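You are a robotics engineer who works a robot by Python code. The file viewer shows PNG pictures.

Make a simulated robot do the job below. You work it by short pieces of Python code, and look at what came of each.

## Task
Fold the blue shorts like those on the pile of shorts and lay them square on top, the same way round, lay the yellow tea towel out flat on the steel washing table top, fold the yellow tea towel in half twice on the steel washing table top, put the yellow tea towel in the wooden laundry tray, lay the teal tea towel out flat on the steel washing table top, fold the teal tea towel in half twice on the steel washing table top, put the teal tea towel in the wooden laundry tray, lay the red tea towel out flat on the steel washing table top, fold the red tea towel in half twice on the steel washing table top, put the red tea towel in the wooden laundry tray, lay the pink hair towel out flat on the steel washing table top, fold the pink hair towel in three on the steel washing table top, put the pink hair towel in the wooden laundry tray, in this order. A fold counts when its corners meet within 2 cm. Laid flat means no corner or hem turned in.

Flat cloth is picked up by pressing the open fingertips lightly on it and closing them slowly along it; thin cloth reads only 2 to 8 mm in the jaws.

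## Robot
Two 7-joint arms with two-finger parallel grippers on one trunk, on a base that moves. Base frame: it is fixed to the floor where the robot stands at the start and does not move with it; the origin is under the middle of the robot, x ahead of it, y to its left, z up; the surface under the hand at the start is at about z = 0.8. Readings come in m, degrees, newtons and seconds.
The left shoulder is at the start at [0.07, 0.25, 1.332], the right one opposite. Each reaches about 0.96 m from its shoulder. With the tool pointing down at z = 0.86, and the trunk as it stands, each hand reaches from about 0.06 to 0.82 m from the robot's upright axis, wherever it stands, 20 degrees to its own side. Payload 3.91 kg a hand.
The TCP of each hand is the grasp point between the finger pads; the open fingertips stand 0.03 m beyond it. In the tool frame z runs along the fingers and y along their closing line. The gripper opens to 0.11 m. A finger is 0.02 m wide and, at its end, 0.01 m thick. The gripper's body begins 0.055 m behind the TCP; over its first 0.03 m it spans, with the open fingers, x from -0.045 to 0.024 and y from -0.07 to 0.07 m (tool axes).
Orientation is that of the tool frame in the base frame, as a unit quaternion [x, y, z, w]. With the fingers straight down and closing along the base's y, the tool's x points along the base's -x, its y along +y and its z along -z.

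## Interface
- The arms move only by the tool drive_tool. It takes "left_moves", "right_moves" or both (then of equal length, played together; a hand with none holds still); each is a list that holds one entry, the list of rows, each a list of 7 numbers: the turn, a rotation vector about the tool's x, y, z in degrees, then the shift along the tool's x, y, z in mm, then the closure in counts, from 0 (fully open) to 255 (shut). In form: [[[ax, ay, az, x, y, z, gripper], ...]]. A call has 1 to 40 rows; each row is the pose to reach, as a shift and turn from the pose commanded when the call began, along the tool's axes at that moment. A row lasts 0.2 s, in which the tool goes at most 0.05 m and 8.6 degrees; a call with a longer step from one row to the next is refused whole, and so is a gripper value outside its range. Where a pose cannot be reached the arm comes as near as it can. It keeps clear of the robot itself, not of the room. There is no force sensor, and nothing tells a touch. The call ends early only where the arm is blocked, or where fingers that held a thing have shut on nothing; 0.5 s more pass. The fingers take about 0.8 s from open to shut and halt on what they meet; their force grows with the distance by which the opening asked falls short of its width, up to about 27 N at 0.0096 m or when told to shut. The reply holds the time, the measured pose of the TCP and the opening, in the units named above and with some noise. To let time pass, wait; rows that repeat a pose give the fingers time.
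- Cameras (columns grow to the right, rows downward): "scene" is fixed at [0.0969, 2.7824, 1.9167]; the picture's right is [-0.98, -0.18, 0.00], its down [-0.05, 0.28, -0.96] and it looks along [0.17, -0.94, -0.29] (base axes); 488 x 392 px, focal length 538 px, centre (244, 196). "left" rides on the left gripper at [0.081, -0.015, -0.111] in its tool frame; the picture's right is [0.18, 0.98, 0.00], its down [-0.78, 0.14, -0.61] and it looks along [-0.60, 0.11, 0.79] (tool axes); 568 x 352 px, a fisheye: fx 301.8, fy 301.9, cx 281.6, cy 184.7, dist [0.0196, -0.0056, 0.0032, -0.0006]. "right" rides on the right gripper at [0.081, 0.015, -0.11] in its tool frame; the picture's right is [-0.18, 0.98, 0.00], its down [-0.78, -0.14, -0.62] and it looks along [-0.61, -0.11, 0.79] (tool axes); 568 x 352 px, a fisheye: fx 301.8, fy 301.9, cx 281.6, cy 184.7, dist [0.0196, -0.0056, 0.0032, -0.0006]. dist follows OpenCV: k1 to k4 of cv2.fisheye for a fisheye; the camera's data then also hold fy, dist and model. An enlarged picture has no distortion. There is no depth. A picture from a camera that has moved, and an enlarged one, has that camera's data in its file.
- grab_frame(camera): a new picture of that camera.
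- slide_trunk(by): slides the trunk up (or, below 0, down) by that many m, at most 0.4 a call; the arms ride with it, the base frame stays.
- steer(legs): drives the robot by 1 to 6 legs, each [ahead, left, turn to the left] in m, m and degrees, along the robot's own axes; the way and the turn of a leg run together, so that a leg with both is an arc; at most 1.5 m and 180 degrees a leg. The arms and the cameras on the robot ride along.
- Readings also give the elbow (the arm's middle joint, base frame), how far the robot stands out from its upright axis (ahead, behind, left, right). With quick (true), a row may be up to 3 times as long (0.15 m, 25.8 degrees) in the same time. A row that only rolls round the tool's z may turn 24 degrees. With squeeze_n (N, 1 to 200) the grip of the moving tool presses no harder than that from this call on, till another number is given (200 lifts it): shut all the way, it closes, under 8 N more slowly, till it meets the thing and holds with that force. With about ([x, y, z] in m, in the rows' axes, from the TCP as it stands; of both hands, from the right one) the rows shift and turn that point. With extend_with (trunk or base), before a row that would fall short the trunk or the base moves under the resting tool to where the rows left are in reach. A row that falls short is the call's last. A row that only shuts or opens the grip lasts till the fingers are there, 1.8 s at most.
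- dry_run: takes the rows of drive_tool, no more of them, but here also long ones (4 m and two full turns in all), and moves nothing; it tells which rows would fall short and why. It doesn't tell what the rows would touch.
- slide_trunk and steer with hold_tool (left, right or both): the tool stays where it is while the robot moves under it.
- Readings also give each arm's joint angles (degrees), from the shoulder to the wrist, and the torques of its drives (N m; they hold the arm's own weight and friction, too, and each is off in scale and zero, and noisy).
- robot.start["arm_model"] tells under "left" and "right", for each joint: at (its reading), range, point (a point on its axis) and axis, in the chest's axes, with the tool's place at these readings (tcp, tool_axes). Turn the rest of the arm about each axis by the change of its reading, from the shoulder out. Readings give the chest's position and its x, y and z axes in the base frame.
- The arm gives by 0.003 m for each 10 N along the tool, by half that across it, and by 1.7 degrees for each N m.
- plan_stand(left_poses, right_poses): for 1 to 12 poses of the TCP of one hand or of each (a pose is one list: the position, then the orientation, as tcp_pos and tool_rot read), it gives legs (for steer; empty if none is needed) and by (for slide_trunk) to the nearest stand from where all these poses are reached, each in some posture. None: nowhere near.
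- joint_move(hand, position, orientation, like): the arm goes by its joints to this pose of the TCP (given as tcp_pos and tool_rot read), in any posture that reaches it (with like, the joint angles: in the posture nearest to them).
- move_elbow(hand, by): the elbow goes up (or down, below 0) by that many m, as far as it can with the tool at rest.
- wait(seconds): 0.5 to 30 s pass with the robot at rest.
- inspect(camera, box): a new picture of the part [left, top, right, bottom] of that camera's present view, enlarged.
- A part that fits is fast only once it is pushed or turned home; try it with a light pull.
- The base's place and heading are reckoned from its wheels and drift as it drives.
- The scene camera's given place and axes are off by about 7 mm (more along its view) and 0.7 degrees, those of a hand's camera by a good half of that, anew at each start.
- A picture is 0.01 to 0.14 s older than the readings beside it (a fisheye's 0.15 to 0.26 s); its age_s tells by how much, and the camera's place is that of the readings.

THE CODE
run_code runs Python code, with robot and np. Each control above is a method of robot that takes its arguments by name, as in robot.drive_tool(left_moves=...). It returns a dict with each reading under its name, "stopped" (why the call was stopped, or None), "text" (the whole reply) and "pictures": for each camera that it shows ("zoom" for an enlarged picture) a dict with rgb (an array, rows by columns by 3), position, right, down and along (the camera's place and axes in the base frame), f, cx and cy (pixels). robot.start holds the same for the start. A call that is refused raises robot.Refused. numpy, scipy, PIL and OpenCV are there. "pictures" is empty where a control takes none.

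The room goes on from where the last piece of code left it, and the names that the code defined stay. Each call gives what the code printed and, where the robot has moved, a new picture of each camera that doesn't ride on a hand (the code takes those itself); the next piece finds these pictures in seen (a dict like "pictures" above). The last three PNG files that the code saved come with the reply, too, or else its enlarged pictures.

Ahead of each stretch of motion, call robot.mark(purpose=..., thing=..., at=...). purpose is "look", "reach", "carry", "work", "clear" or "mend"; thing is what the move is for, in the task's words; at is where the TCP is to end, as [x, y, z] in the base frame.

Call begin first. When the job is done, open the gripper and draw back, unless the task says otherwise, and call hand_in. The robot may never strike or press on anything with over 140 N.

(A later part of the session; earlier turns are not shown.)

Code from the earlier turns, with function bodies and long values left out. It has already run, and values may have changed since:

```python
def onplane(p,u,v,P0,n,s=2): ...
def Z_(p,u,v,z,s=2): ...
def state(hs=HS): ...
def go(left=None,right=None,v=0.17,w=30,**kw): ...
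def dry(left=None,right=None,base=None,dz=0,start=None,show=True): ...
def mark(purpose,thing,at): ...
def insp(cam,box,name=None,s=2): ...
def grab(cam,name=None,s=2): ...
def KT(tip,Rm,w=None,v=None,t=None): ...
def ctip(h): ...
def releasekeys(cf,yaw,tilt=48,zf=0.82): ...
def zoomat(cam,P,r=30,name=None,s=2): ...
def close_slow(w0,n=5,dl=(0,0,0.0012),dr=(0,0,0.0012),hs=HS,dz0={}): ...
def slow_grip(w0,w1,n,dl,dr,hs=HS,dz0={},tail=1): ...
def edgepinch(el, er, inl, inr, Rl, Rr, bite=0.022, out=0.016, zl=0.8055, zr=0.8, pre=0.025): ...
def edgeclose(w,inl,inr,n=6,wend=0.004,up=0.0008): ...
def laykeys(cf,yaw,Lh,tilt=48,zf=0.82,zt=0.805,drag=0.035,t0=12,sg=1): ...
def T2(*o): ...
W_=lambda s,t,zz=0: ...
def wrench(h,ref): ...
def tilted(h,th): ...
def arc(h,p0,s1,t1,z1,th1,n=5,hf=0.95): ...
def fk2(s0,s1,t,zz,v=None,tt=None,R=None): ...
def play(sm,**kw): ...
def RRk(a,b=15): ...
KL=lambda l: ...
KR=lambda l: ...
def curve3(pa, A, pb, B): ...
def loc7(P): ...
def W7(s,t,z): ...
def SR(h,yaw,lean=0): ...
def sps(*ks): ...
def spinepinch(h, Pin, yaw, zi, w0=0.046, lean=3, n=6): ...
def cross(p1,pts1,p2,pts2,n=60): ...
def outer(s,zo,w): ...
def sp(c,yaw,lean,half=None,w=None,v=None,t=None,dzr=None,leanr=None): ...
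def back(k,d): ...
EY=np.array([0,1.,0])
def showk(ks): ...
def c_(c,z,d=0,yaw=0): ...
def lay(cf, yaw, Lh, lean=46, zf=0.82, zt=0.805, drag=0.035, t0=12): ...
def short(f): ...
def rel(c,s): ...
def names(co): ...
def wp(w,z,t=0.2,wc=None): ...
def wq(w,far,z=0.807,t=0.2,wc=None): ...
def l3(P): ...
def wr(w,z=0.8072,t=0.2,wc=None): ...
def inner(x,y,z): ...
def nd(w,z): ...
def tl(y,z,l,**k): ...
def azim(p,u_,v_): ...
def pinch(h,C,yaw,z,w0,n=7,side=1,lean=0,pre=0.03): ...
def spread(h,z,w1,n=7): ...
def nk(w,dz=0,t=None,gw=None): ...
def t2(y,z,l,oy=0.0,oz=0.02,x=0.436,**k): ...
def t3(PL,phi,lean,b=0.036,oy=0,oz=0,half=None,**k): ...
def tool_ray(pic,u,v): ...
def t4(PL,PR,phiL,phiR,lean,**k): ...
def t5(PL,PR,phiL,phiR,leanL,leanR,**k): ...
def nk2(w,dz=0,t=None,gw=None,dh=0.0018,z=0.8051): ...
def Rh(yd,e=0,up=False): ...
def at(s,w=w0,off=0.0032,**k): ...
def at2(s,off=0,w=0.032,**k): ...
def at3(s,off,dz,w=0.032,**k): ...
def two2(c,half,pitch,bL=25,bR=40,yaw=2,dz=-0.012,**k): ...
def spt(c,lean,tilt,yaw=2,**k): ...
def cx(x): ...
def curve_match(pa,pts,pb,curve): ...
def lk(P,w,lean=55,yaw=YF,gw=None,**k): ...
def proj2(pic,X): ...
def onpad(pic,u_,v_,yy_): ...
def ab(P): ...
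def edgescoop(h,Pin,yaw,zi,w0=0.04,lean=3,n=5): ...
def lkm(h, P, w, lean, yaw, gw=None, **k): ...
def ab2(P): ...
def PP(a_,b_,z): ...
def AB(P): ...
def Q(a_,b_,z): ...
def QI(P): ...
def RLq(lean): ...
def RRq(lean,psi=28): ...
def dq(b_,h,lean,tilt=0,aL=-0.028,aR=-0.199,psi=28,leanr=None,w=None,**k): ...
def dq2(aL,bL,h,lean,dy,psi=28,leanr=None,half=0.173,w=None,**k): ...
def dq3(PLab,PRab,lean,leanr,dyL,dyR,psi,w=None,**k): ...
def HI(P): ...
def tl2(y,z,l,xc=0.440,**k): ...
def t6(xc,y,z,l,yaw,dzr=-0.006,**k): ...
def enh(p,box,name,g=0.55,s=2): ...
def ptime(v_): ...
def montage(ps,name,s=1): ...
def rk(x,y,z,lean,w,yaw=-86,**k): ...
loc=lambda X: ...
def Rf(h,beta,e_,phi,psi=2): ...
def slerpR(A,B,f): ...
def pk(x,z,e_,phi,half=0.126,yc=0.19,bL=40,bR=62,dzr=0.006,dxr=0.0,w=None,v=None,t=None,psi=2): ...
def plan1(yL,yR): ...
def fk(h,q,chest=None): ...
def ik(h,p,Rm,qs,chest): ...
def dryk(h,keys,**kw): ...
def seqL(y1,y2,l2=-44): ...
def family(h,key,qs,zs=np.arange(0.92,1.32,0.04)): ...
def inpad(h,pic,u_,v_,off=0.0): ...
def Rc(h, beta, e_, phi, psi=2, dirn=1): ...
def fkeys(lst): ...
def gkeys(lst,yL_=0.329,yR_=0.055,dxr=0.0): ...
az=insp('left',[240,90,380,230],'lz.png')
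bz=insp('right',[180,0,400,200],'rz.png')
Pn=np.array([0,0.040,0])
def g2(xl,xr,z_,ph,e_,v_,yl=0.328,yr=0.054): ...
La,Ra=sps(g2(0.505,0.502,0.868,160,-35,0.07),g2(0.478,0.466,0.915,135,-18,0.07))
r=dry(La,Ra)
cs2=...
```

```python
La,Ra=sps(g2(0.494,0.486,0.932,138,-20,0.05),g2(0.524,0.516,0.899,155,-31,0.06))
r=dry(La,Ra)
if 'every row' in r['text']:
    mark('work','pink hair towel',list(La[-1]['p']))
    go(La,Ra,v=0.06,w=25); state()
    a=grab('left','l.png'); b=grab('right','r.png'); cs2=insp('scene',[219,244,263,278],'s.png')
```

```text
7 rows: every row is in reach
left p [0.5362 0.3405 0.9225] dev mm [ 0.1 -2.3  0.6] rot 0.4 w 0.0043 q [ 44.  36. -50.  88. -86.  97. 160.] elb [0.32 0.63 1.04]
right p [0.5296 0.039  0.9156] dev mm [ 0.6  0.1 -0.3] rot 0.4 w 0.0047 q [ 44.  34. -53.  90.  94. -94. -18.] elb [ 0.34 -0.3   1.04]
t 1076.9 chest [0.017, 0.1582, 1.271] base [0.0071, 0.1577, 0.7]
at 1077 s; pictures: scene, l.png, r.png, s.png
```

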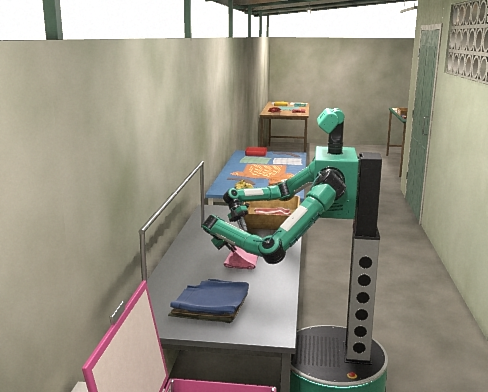

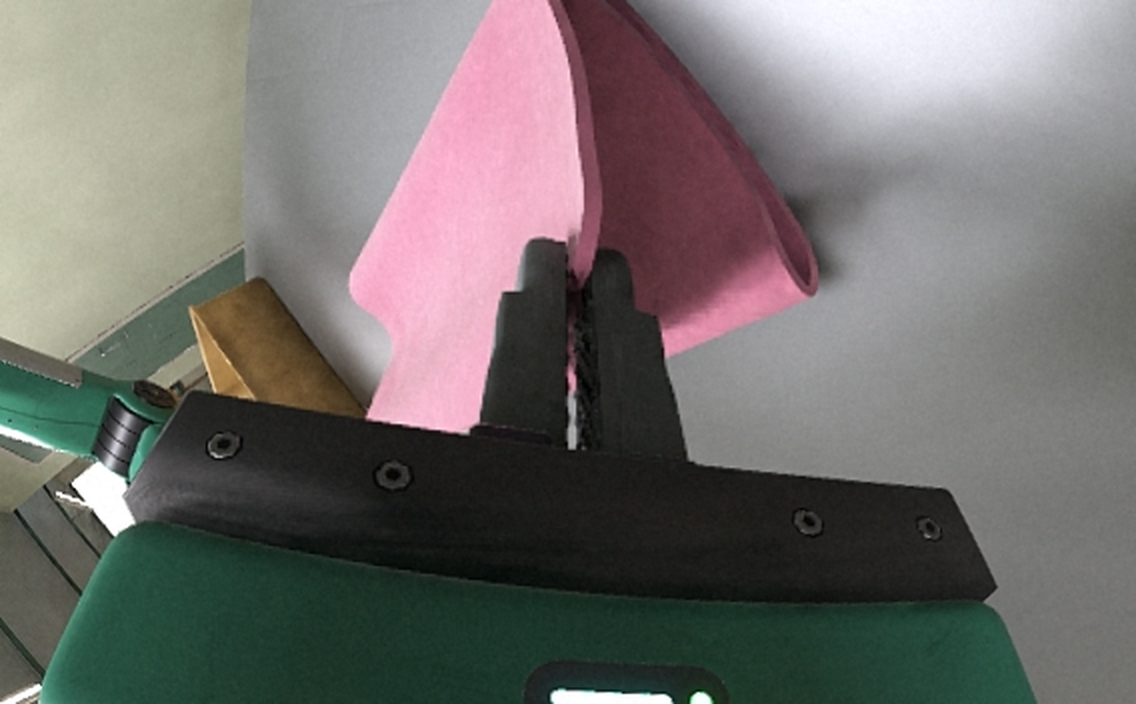

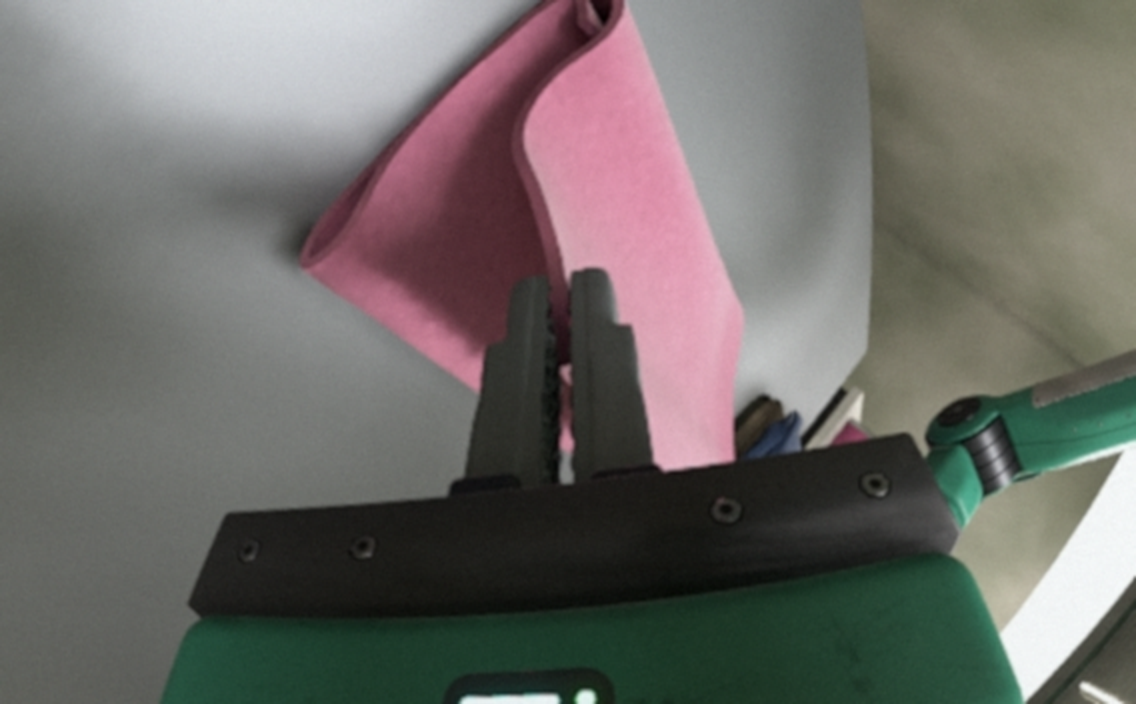

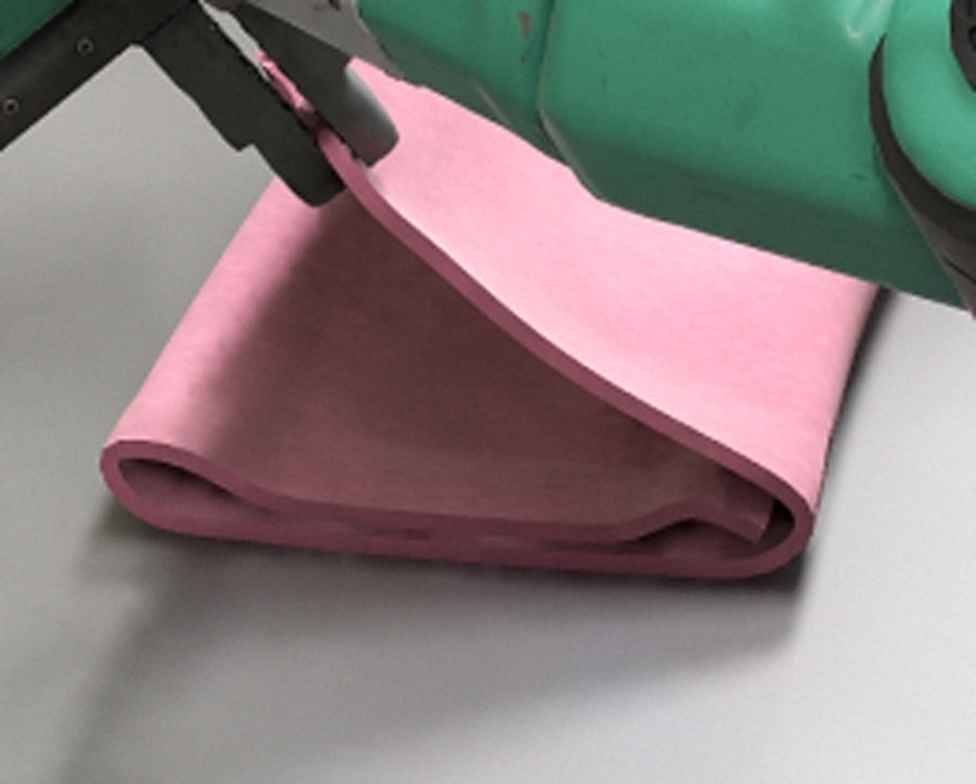

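```python
print('R end of fold 2 from left cam',np.round(onplane(a,351,280,[0,0.038,0],EY),4))
print('L end of fold 2 from right cam',np.round(onplane(b,743,315,[0,0.332,0],EY),4))
print('R apex1',np.round(onplane(b,303,264,[0,0.036,0],EY),4),np.round(Z_(b,303,264,0.816),4),'L apex1',np.round(Z_(a,812,294,0.822),4))
pts=[(612,5),(600,40),(545,80),(520,130),(530,195),(553,270)]
X=[onplane(b,u_,v_,[0,y_,0],EY) for (u_,v_),y_ in zip(pts,(0.040,0.040,0.040,0.041,0.042,0.045))]
print([np.round(x_,3) for x_ in X], sum(np.linalg.norm(X[i+1]-X[i]) for i in range(len(X)-1)))
bz=insp('right',[230,0,340,70],'rz.png'); cs=insp('scene',[205,225,300,290],'s.png')
```

```text
R end of fold 2 from left cam [0.418  0.038  0.8374]
L end of fold 2 from right cam [0.4245 0.332  0.8229]
R apex1 [0.5652 0.036  0.8055] [0.5629 0.0291 0.816 ] L apex1 [0.5788 0.3278 0.822 ]
[array([0.427, 0.04 , 0.832]), array([0.443, 0.04 , 0.841]), array([0.465, 0.04 , 0.836]), array([0.485, 0.041, 0.843]), array([0.5  , 0.042, 0.864]), array([0.514, 0.045, 0.887])] 0.11471479615935212
at 1077 s; pictures: rz.png, s.png
```

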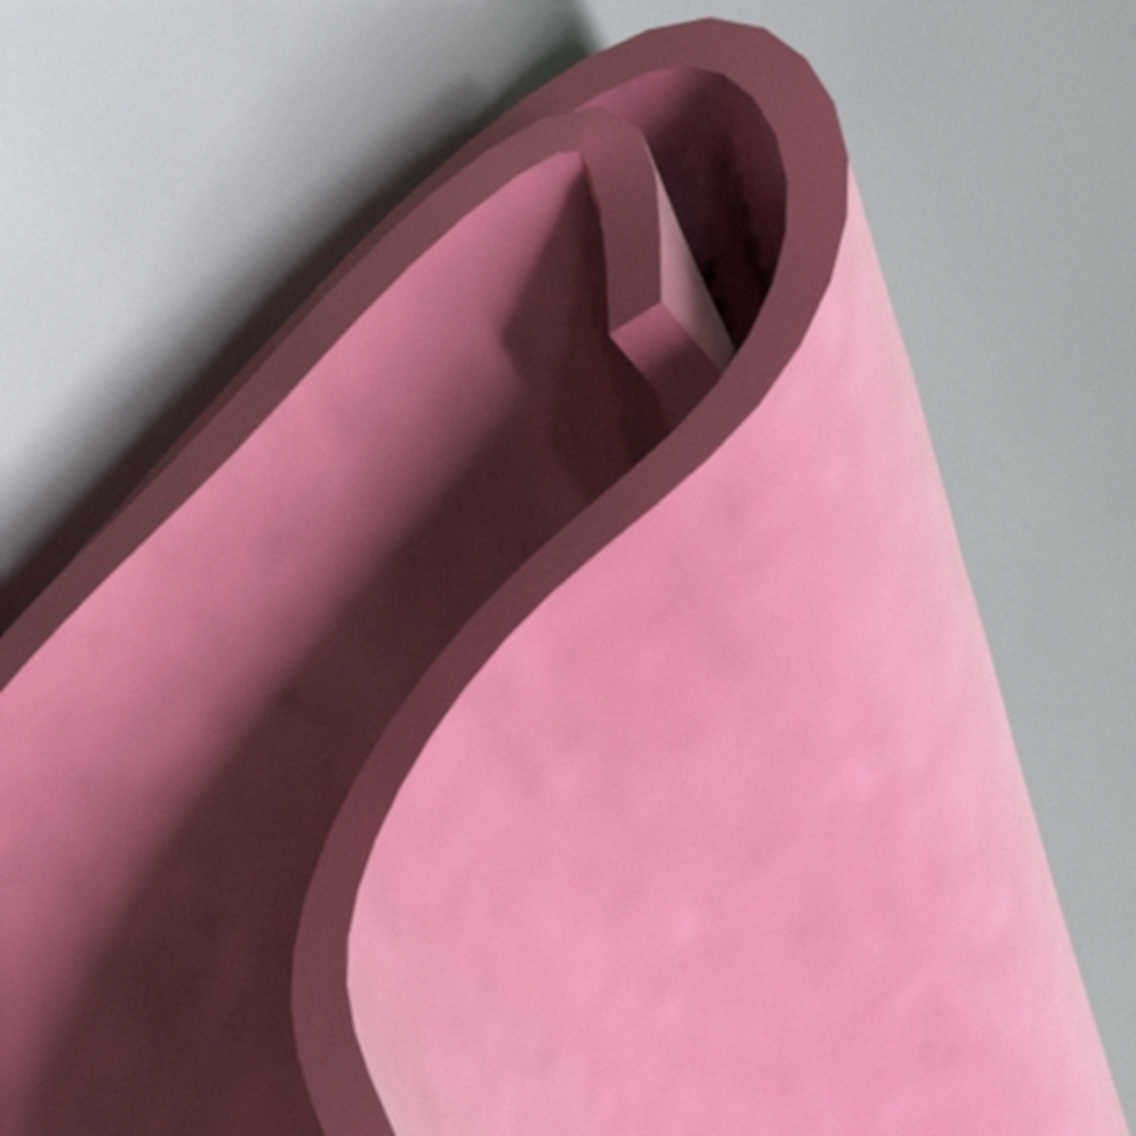

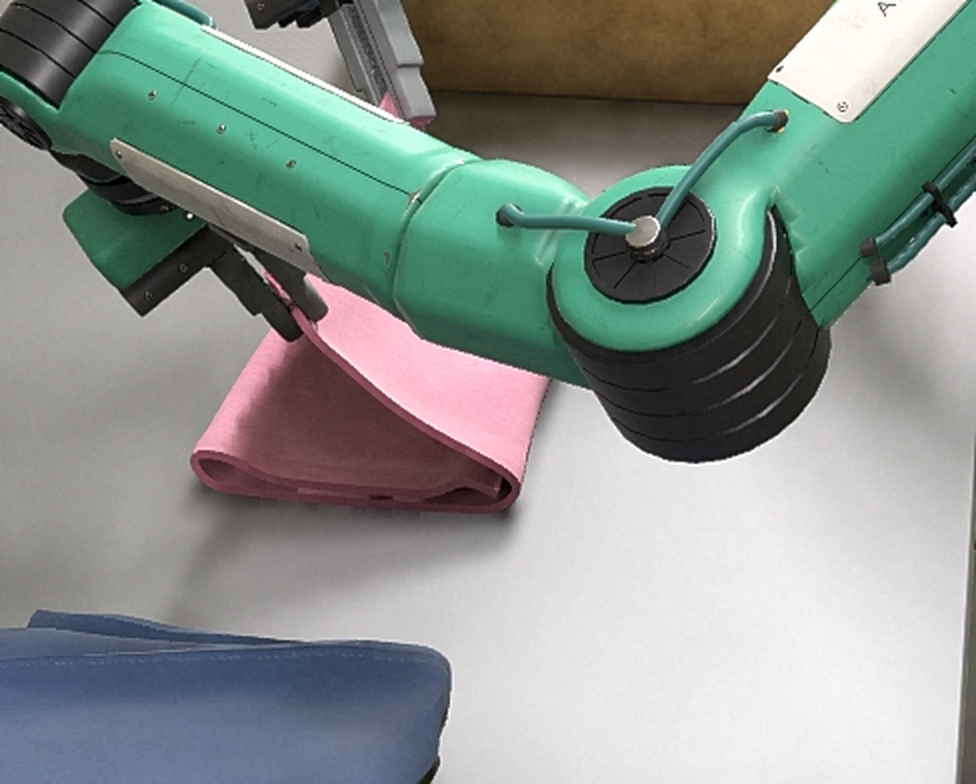

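```python
bz0=bz; b0=b
La,Ra=sps(g2(0.541,0.523,0.880,163,-36,0.05),g2(0.550,0.533,0.858,172,-42,0.05),g2(0.553,0.539,0.843,180,-47,0.04))
r=dry(La,Ra)
if 'every row' in r['text']:
    mark('work','pink hair towel',list(La[-1]['p']))
    go(La,Ra,v=0.06,w=25); state()
    a=grab('left'); b=grab('right','r.png'); cs2=insp('scene',[219,244,263,278],'s.png'); bz=insp('right',[290,0,400,70],'rz.png')
```

```text
8 rows: every row is in reach
left p [0.5697 0.3377 0.8657] dev mm [ 0.4 -3.1  0.8] rot 0.1 w 0.0043 q [ 50.  27. -57.  68. -87. 102. 160.] elb [0.36 0.58 1.04]
right p [0.5576 0.0428 0.8583] dev mm [ 1.4 -0.1 -0.6] rot 0.6 w 0.0047 q [  48.   26.  -59.   71.   94. -100.  -17.] elb [ 0.37 -0.25  1.03]
t 1079.2 chest [0.0176, 0.1582, 1.2705] base [0.0071, 0.1577, 0.7]
at 1079 s; pictures: scene, r.png, s.png, rz.png
```

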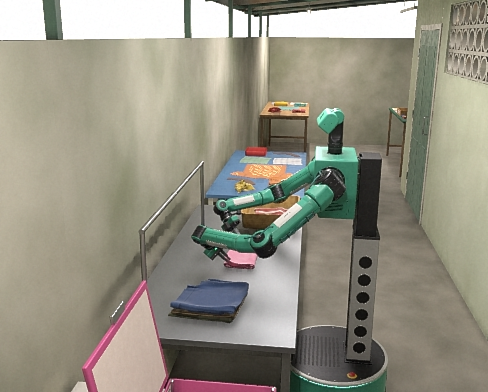

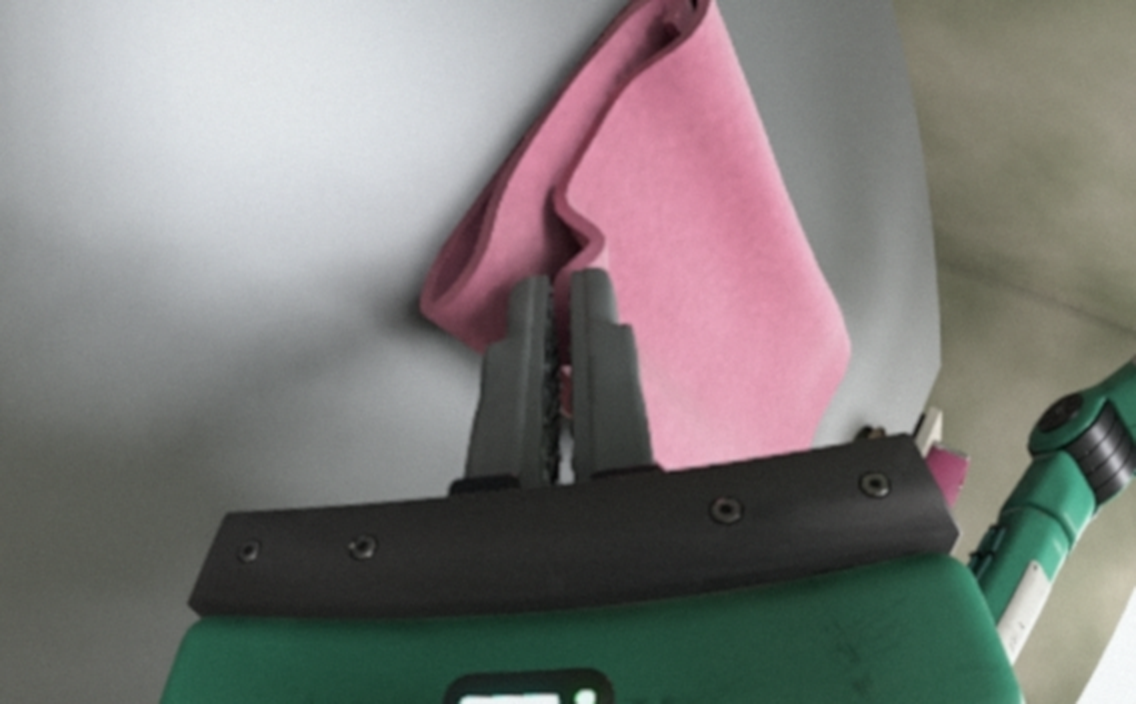

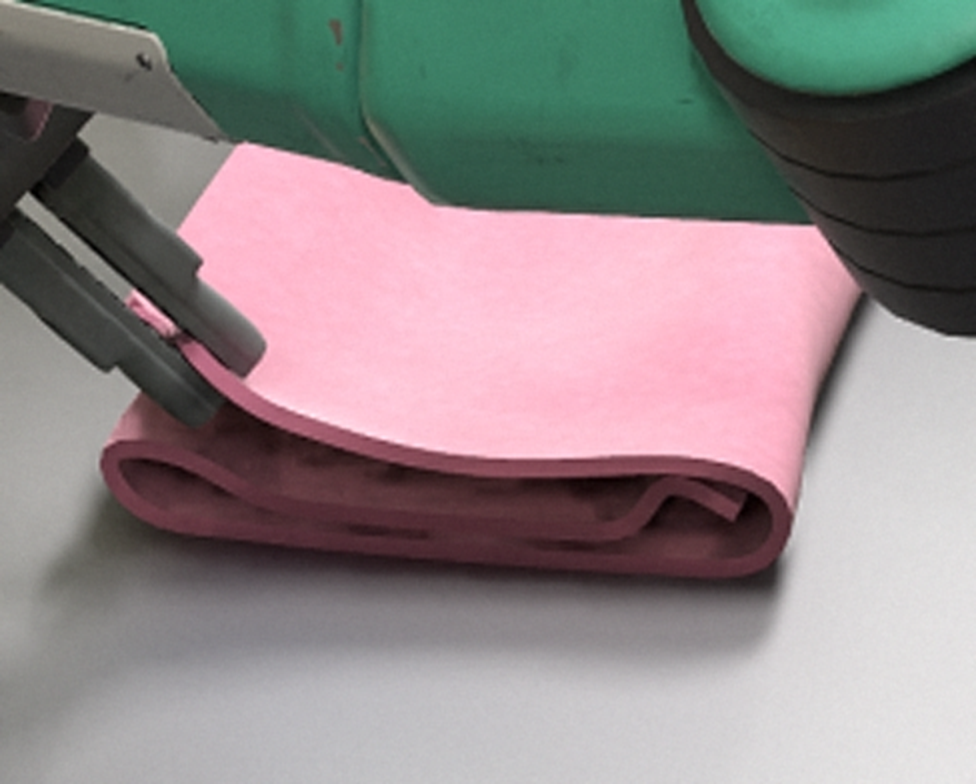

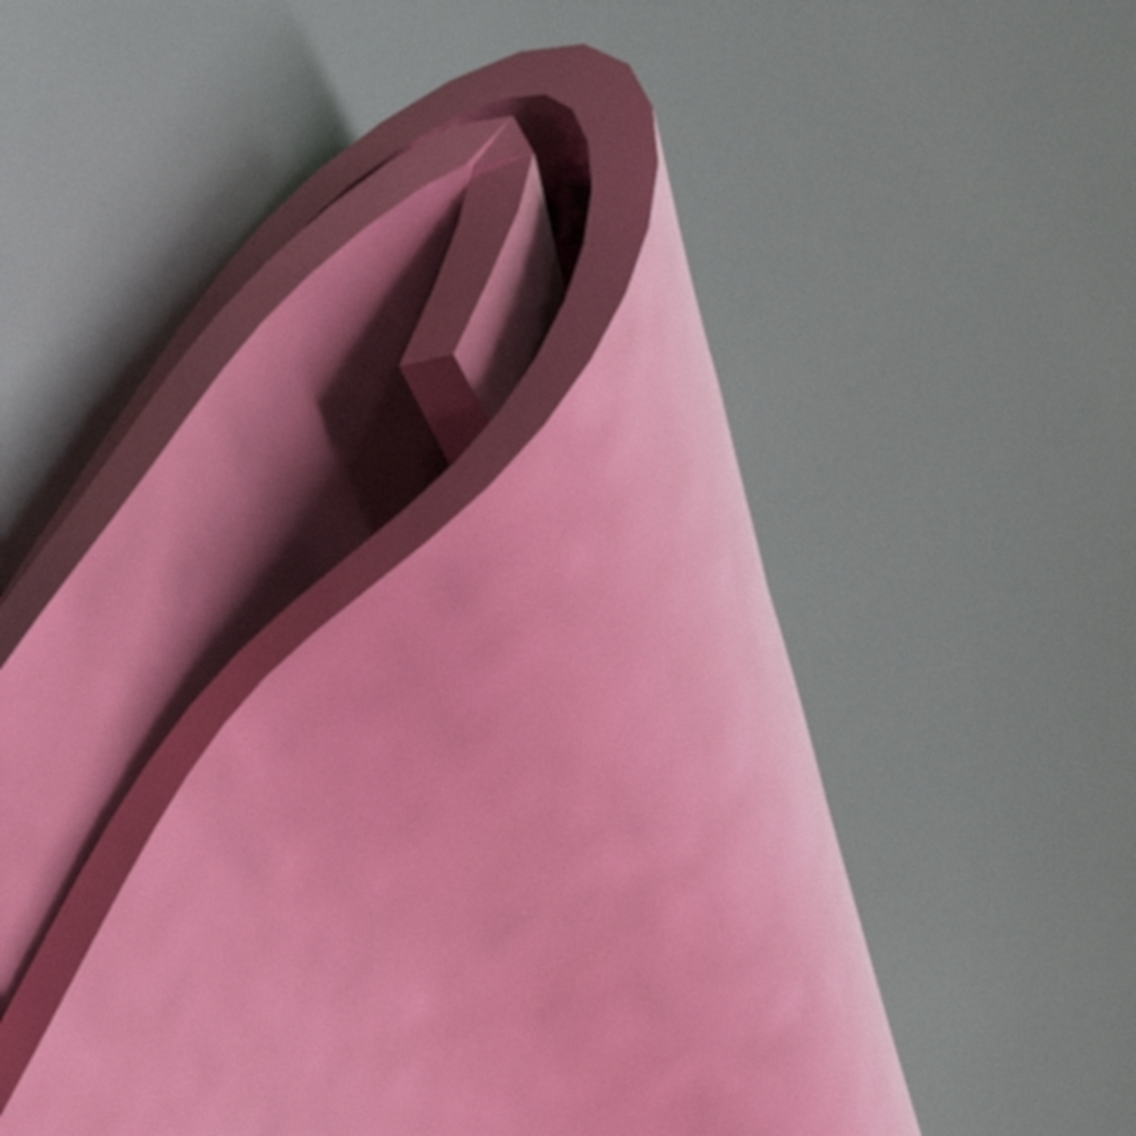

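```python
print(state())
pl=grab('left','pl.png'); pr=grab('right','pr.png'); ps=insp('scene',[205,225,300,290],'ps.png')
```

```text
left p [0.5697 0.3377 0.8657] dev mm [ 0.4 -3.1  0.8] rot 0.1 w 0.0043 q [ 50.  27. -57.  68. -87. 102. 160.] elb [0.36 0.58 1.04]
right p [0.5576 0.0428 0.8583] dev mm [ 1.4 -0.1 -0.6] rot 0.6 w 0.0047 q [  48.   26.  -59.   71.   94. -100.  -17.] elb [ 0.37 -0.25  1.03]
t 1079.2 chest [0.0176, 0.1582, 1.2705] base [0.0071, 0.1577, 0.7]
None
at 1079 s; pictures: pl.png, pr.png, ps.png
```

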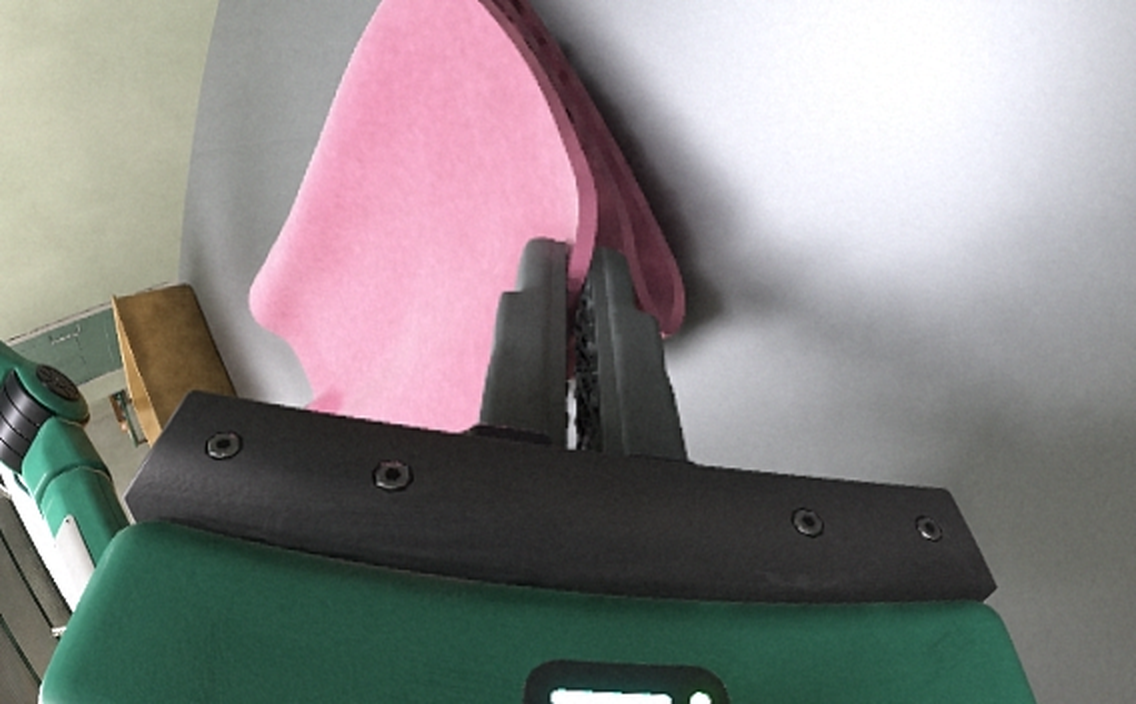

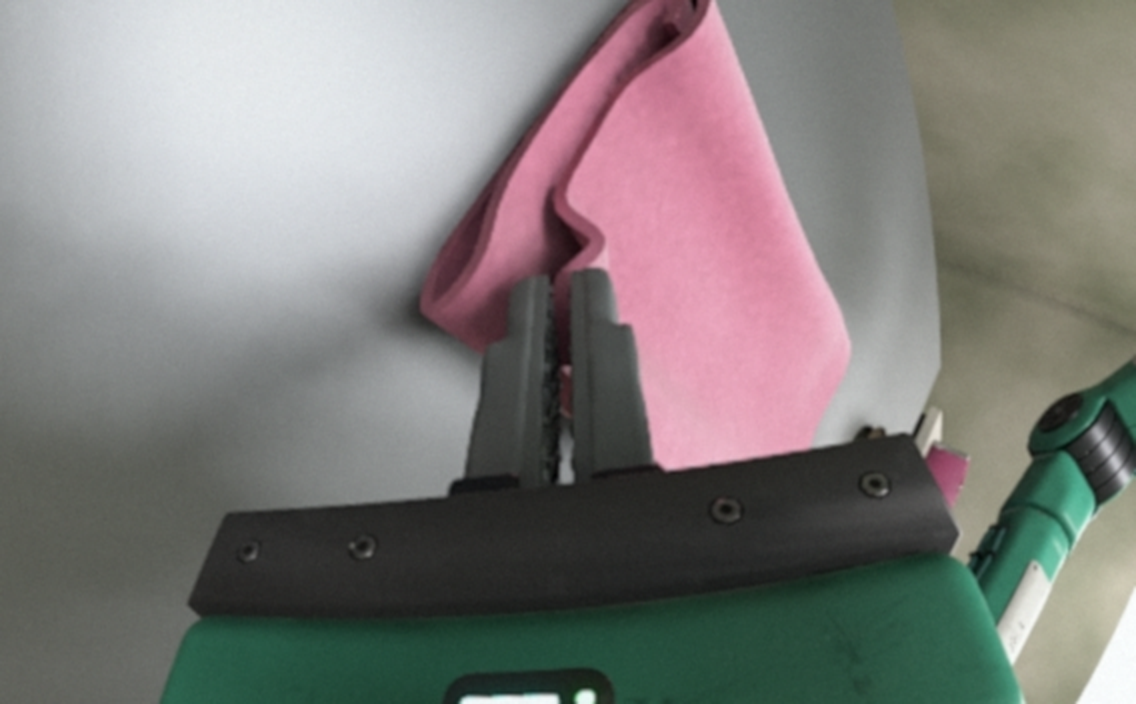

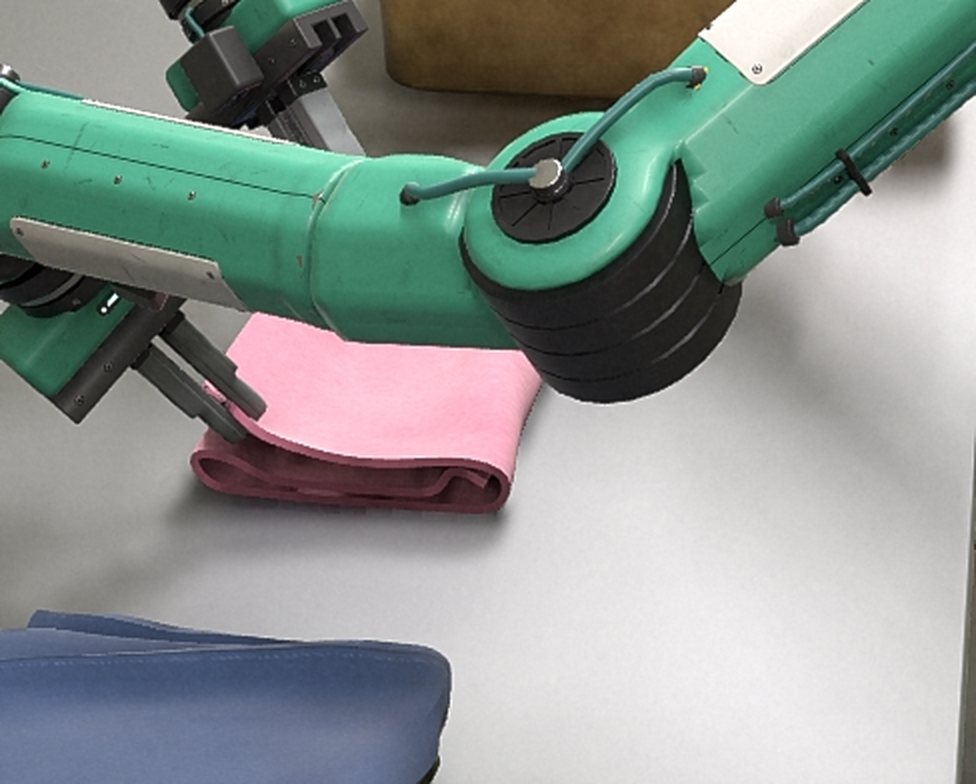

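```python
pz=insp('right',[290,0,390,62],'pz.png')
pz2=insp('right',[200,0,400,180],'pz2.png')
ps=insp('scene',[219,244,263,278],'ps.png')
```

```text
at 1079 s; pictures: pz.png, pz2.png, ps.png
```

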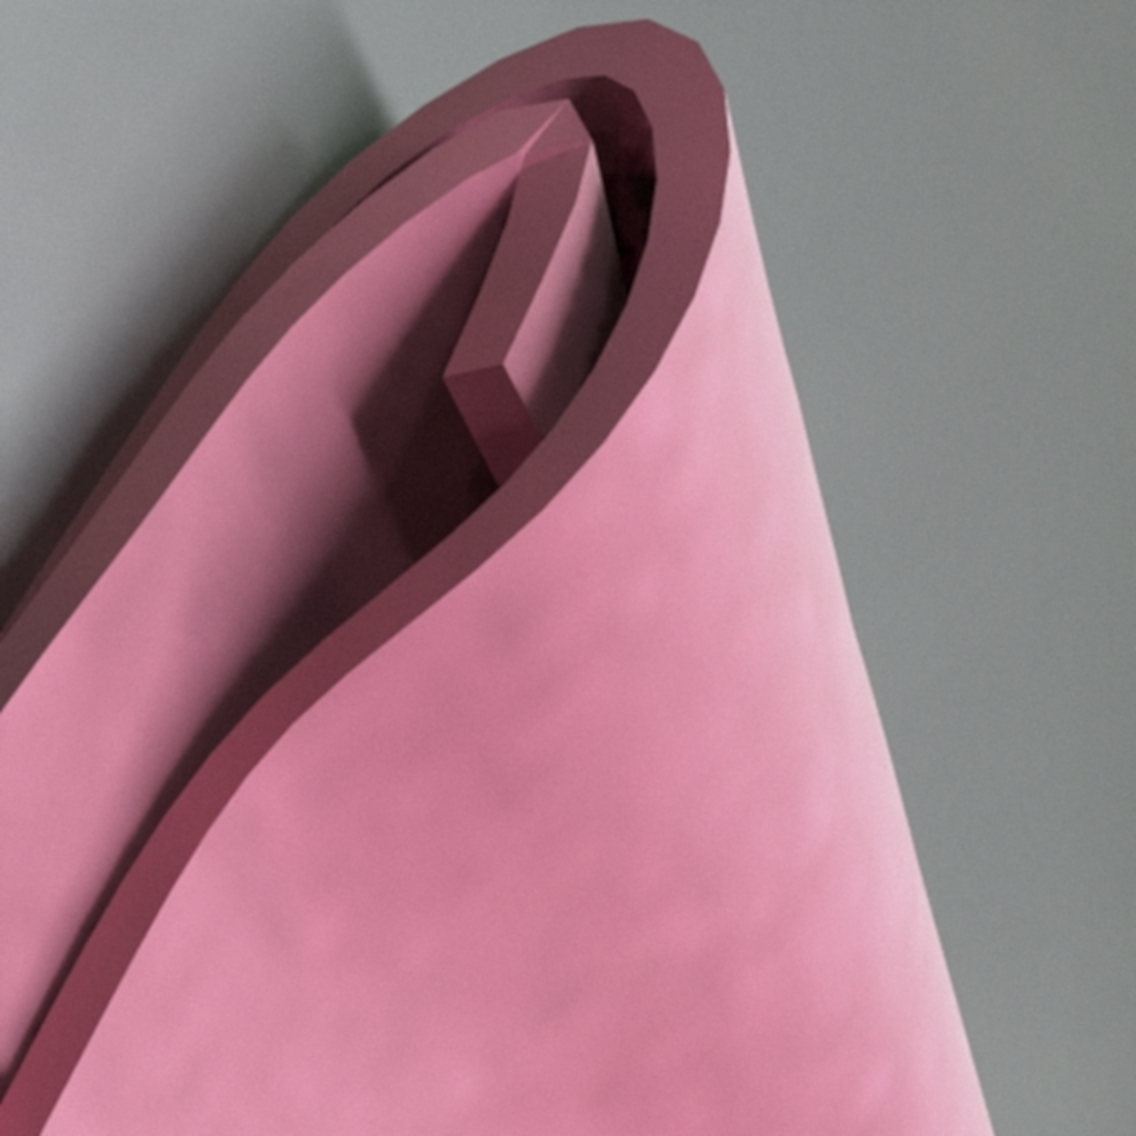

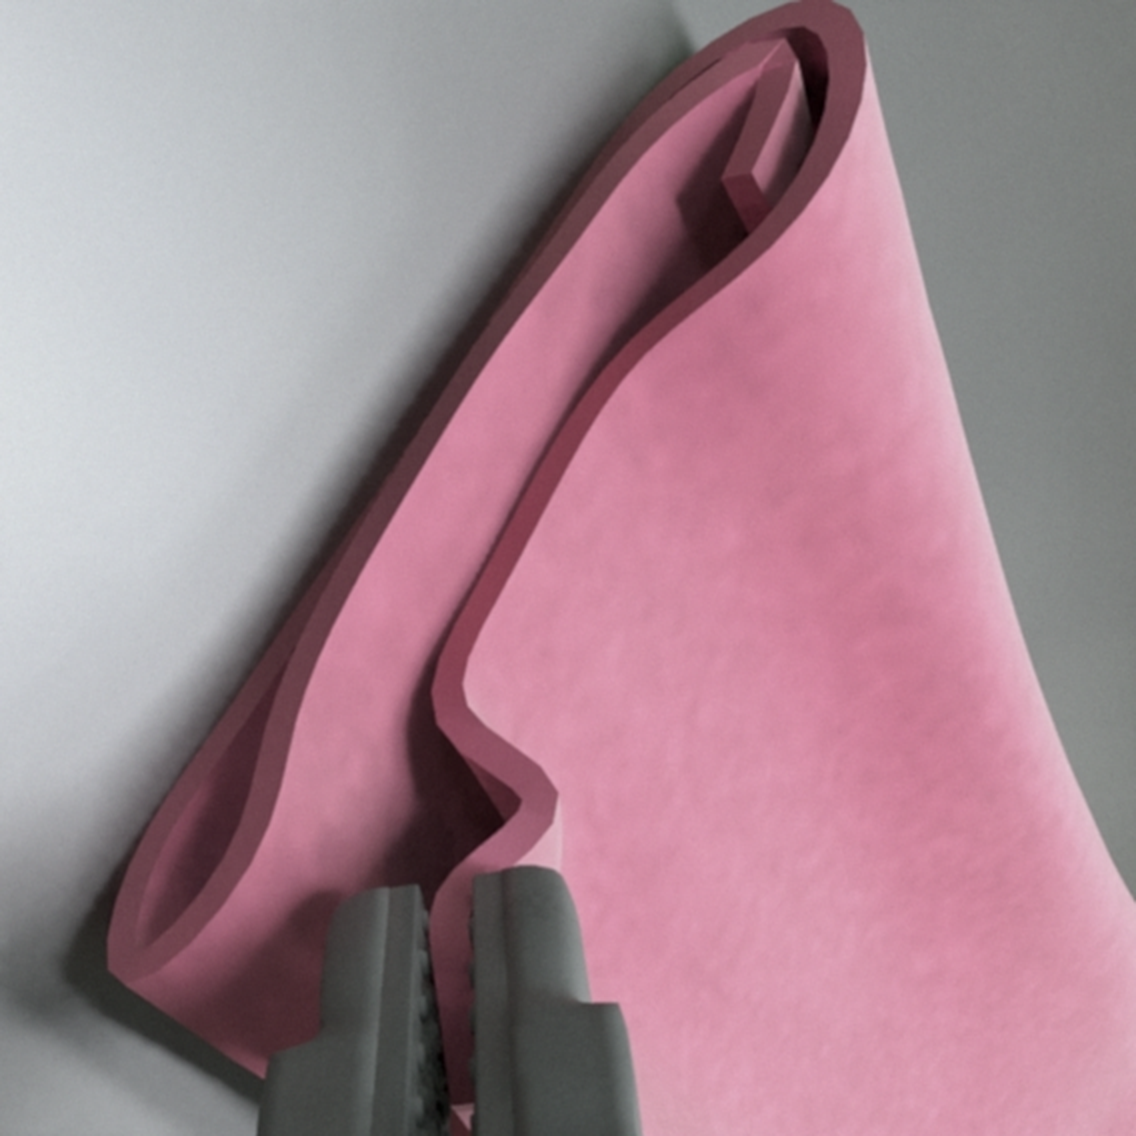

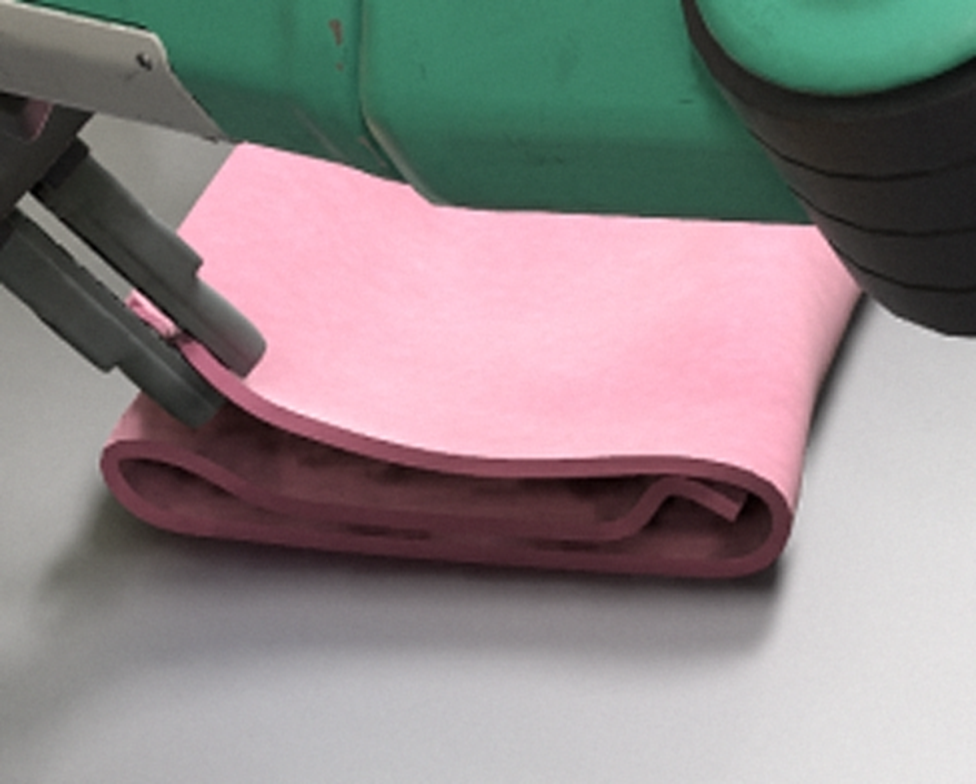

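```python
pts=[(741,178),(762,120),(785,55),(740,65),(690,100),(640,150),(570,245),(500,340),(410,480),(340,590),(300,680),(278,770),(262,835),(225,885),(175,935),(128,965),(120,925),(135,865),(180,790),(240,710),(400,465),(560,205),(620,130),(690,60),(760,20),(815,10),(845,35),(845,90),(830,150),(785,220),(700,295),(640,345),(590,410),(520,540),(455,660),(450,705),(490,750),(540,800),(530,840),(460,890)]
for y0 in [0.034,0.04]:
    P_=np.array([onplane(pz2,a,b,np.array([0.5,y0,0.8]),np.array([-0.0,1,0])) for a,b in pts])
    s_=np.r_[0,np.cumsum(np.linalg.norm(np.diff(P_,axis=0),axis=1))]
    print(y0); print(np.c_[P_[:,[0,2]],s_].round(4))
```

```text
0.034
[[0.4541 0.8325 0.    ]
 [0.4462 0.8305 0.0081]
 [0.4372 0.8282 0.0174]
 [0.4378 0.8223 0.0234]
 [0.4421 0.8177 0.0297]
 [0.4488 0.8144 0.0371]
 [0.4621 0.8122 0.0507]
 [0.4756 0.81   0.0643]
 [0.4954 0.809  0.0842]
 [0.5109 0.8084 0.0997]
 [0.523  0.8107 0.112 ]
 [0.5341 0.8159 0.1243]
 [0.5418 0.8195 0.1328]
 [0.5487 0.8184 0.1398]
 [0.5563 0.8152 0.148 ]
 [0.5619 0.8105 0.1553]
 [0.5582 0.8052 0.1618]
 [0.551  0.8015 0.1699]
 [0.5404 0.8015 0.1804]
 [0.5286 0.8036 0.1924]
 [0.4935 0.8058 0.2276]
 [0.4561 0.8064 0.265 ]
 [0.4454 0.809  0.276 ]
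 [0.4359 0.8138 0.2867]
 [0.4313 0.8212 0.2954]
 [0.4312 0.8287 0.3029]
 [0.4356 0.8352 0.3107]
 [0.4434 0.8397 0.3197]
 [0.4513 0.8424 0.3281]
 [0.4601 0.8419 0.3369]
 [0.4695 0.8365 0.3478]
 [0.4759 0.8322 0.3555]
 [0.4844 0.8306 0.3641]
 [0.5011 0.8316 0.3809]
 [0.5163 0.8325 0.3961]
 [0.5214 0.8355 0.4019]
 [0.525  0.8443 0.4114]
 [0.5285 0.8539 0.4216]
 [0.5326 0.8554 0.426 ]
 [0.5397 0.8507 0.4345]]
0.04
[[0.4474 0.8255 0.    ]
 [0.4391 0.8234 0.0086]
 [0.4295 0.821  0.0184]
 [0.4301 0.8147 0.0248]
 [0.4346 0.8098 0.0315]
 [0.4418 0.8063 0.0394]
 [0.4559 0.804  0.0537]
 [0.4702 0.8017 0.0681]
 [0.4912 0.8006 0.0892]
 [0.5076 0.7999 0.1057]
 [0.5205 0.8024 0.1187]
 [0.5322 0.8079 0.1317]
 [0.5404 0.8117 0.1407]
 [0.5477 0.8105 0.1481]
 [0.5558 0.8072 0.1568]
 [0.5617 0.8022 0.1646]
 [0.5578 0.7965 0.1715]
 [0.5501 0.7926 0.1801]
 [0.5389 0.7926 0.1913]
 [0.5264 0.7948 0.2039]
 [0.4892 0.7971 0.2412]
 [0.4495 0.7978 0.2809]
 [0.4382 0.8006 0.2926]
 [0.4281 0.8056 0.3039]
 [0.4233 0.8135 0.3131]
 [0.4231 0.8215 0.3211]
 [0.4278 0.8283 0.3293]
 [0.436  0.8331 0.3389]
 [0.4445 0.836  0.3478]
 [0.4538 0.8355 0.3571]
 [0.4637 0.8297 0.3686]
 [0.4706 0.8252 0.3768]
 [0.4796 0.8235 0.386 ]
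 [0.4973 0.8246 0.4037]
 [0.5133 0.8255 0.4198]
 [0.5187 0.8287 0.426 ]
 [0.5225 0.838  0.4361]
 [0.5263 0.8481 0.4469]
 [0.5306 0.8498 0.4516]
 [0.5381 0.8448 0.4606]]
at 1079 s; pictures: none, as the robot has not moved
```

```python
def g3(xl,zl,xr,zr,ph,e_,v_,yl=0.328,yr=0.054):
    return (KT([xl,yl+(xl-0.537)*0.035,zl],Rc('left',35,e_,ph,dirn=-1),v=v_),KT([xr,yr+(xr-0.537)*0.035,zr],Rc('right',35,e_,ph,dirn=-1),v=v_))
La,Ra=sps(g3(0.537,0.864,0.532,0.862,165,-40,0.08),g3(0.512,0.892,0.513,0.890,145,-28,0.1),g3(0.475,0.922,0.477,0.921,122,-15,0.1),g3(0.435,0.938,0.435,0.938,100,-3,0.1),g3(0.39,0.940,0.39,0.941,82,6,0.08))
r=dry(La,Ra); print(r['text'][:300])
if 'every row' in r['text']:
    mark('mend','pink hair towel',[0.39,0.05,0.96])
    go(La,Ra); state()
    pl=grab('left','pl.png'); pr=grab('right','pr.png'); ps=insp('scene',[205,225,300,290],'ps.png')
```

```text
12 rows: every row is in reach
every row is in reach
left p [0.3892 0.3378 0.9649] dev mm [ 0.1 -2.1  0.3] rot 0.4 w 0.0043 q [  27.   58.  -46.  132. -103.   68.  143.] elb [0.19 0.74 1.08]
right p [0.3912 0.0314 0.9643] dev mm [ 0.9 -0.3 -1.3] rot 0.3 w 0.0043 q [ 29.  54. -49. 132.  74. -70. -34.] elb [ 0.22 -0.4   1.06]
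t 1082.1 chest [0.0147, 0.1581, 1.2706] base [0.0071, 0.1577, 0.7]
at 1083 s; pictures: scene, pl.png, pr.png, ps.png
```

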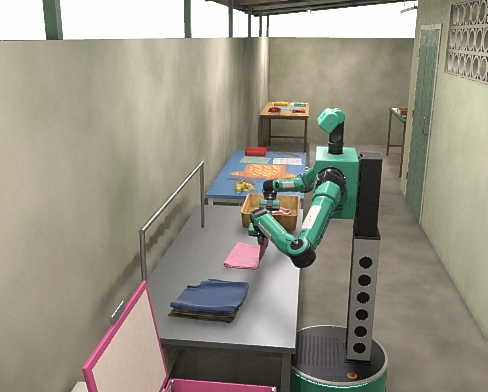

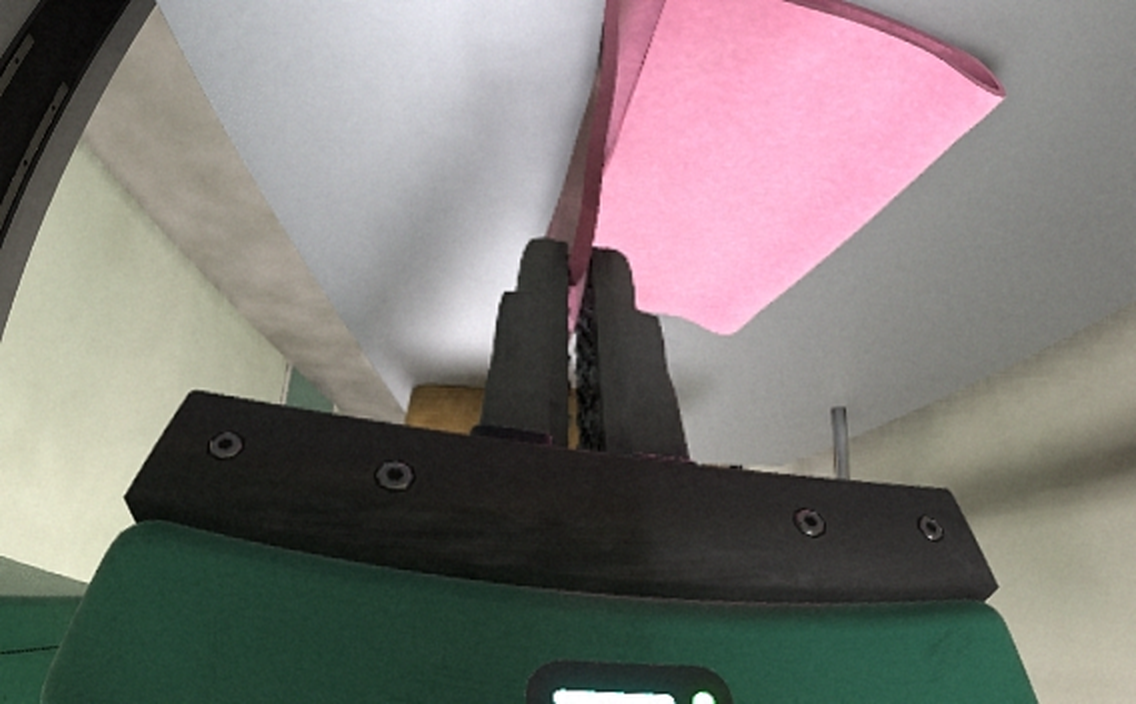

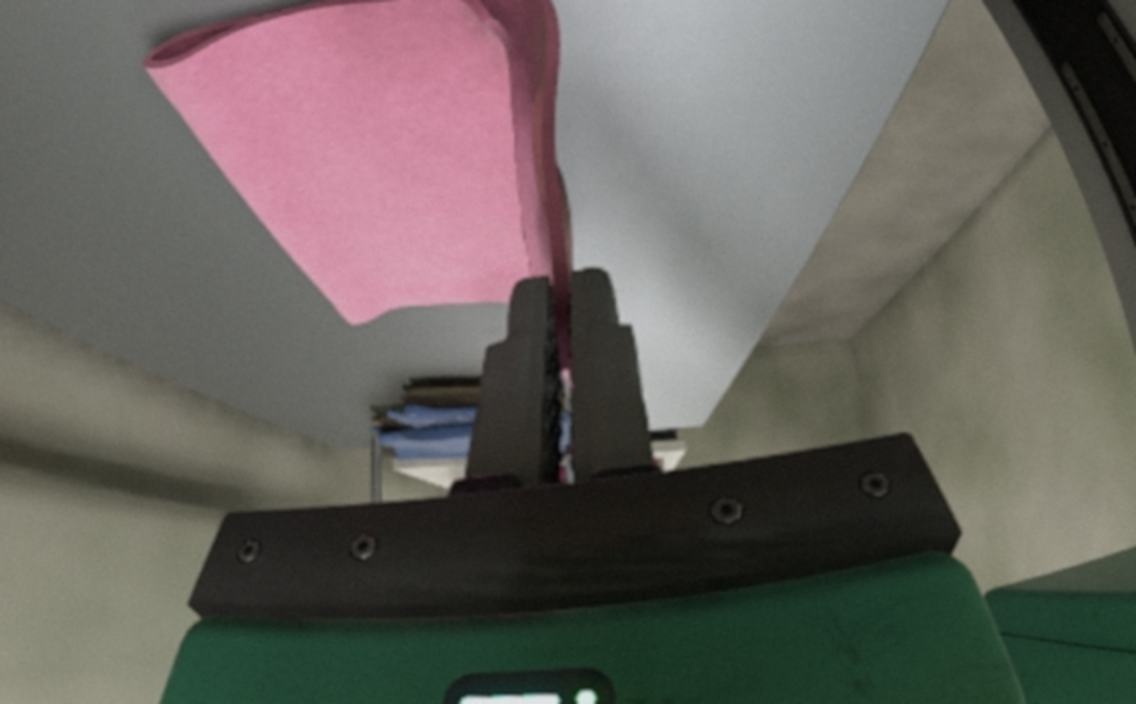

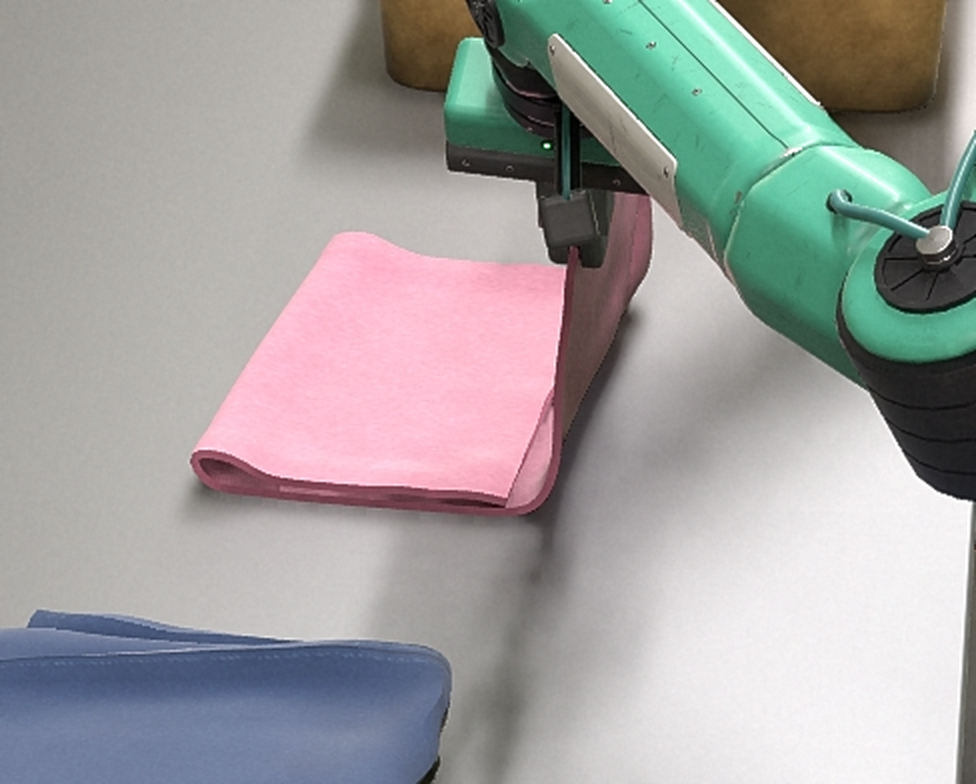

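```python
pz=insp('right',[200,0,310,60],'pz.png')
pz2=insp('right',[60,0,310,170],'pz2.png')
pz3=insp('left',[270,0,370,130],'pz3.png')
```

```text
at 1083 s; pictures: pz.png, pz2.png, pz3.png
```

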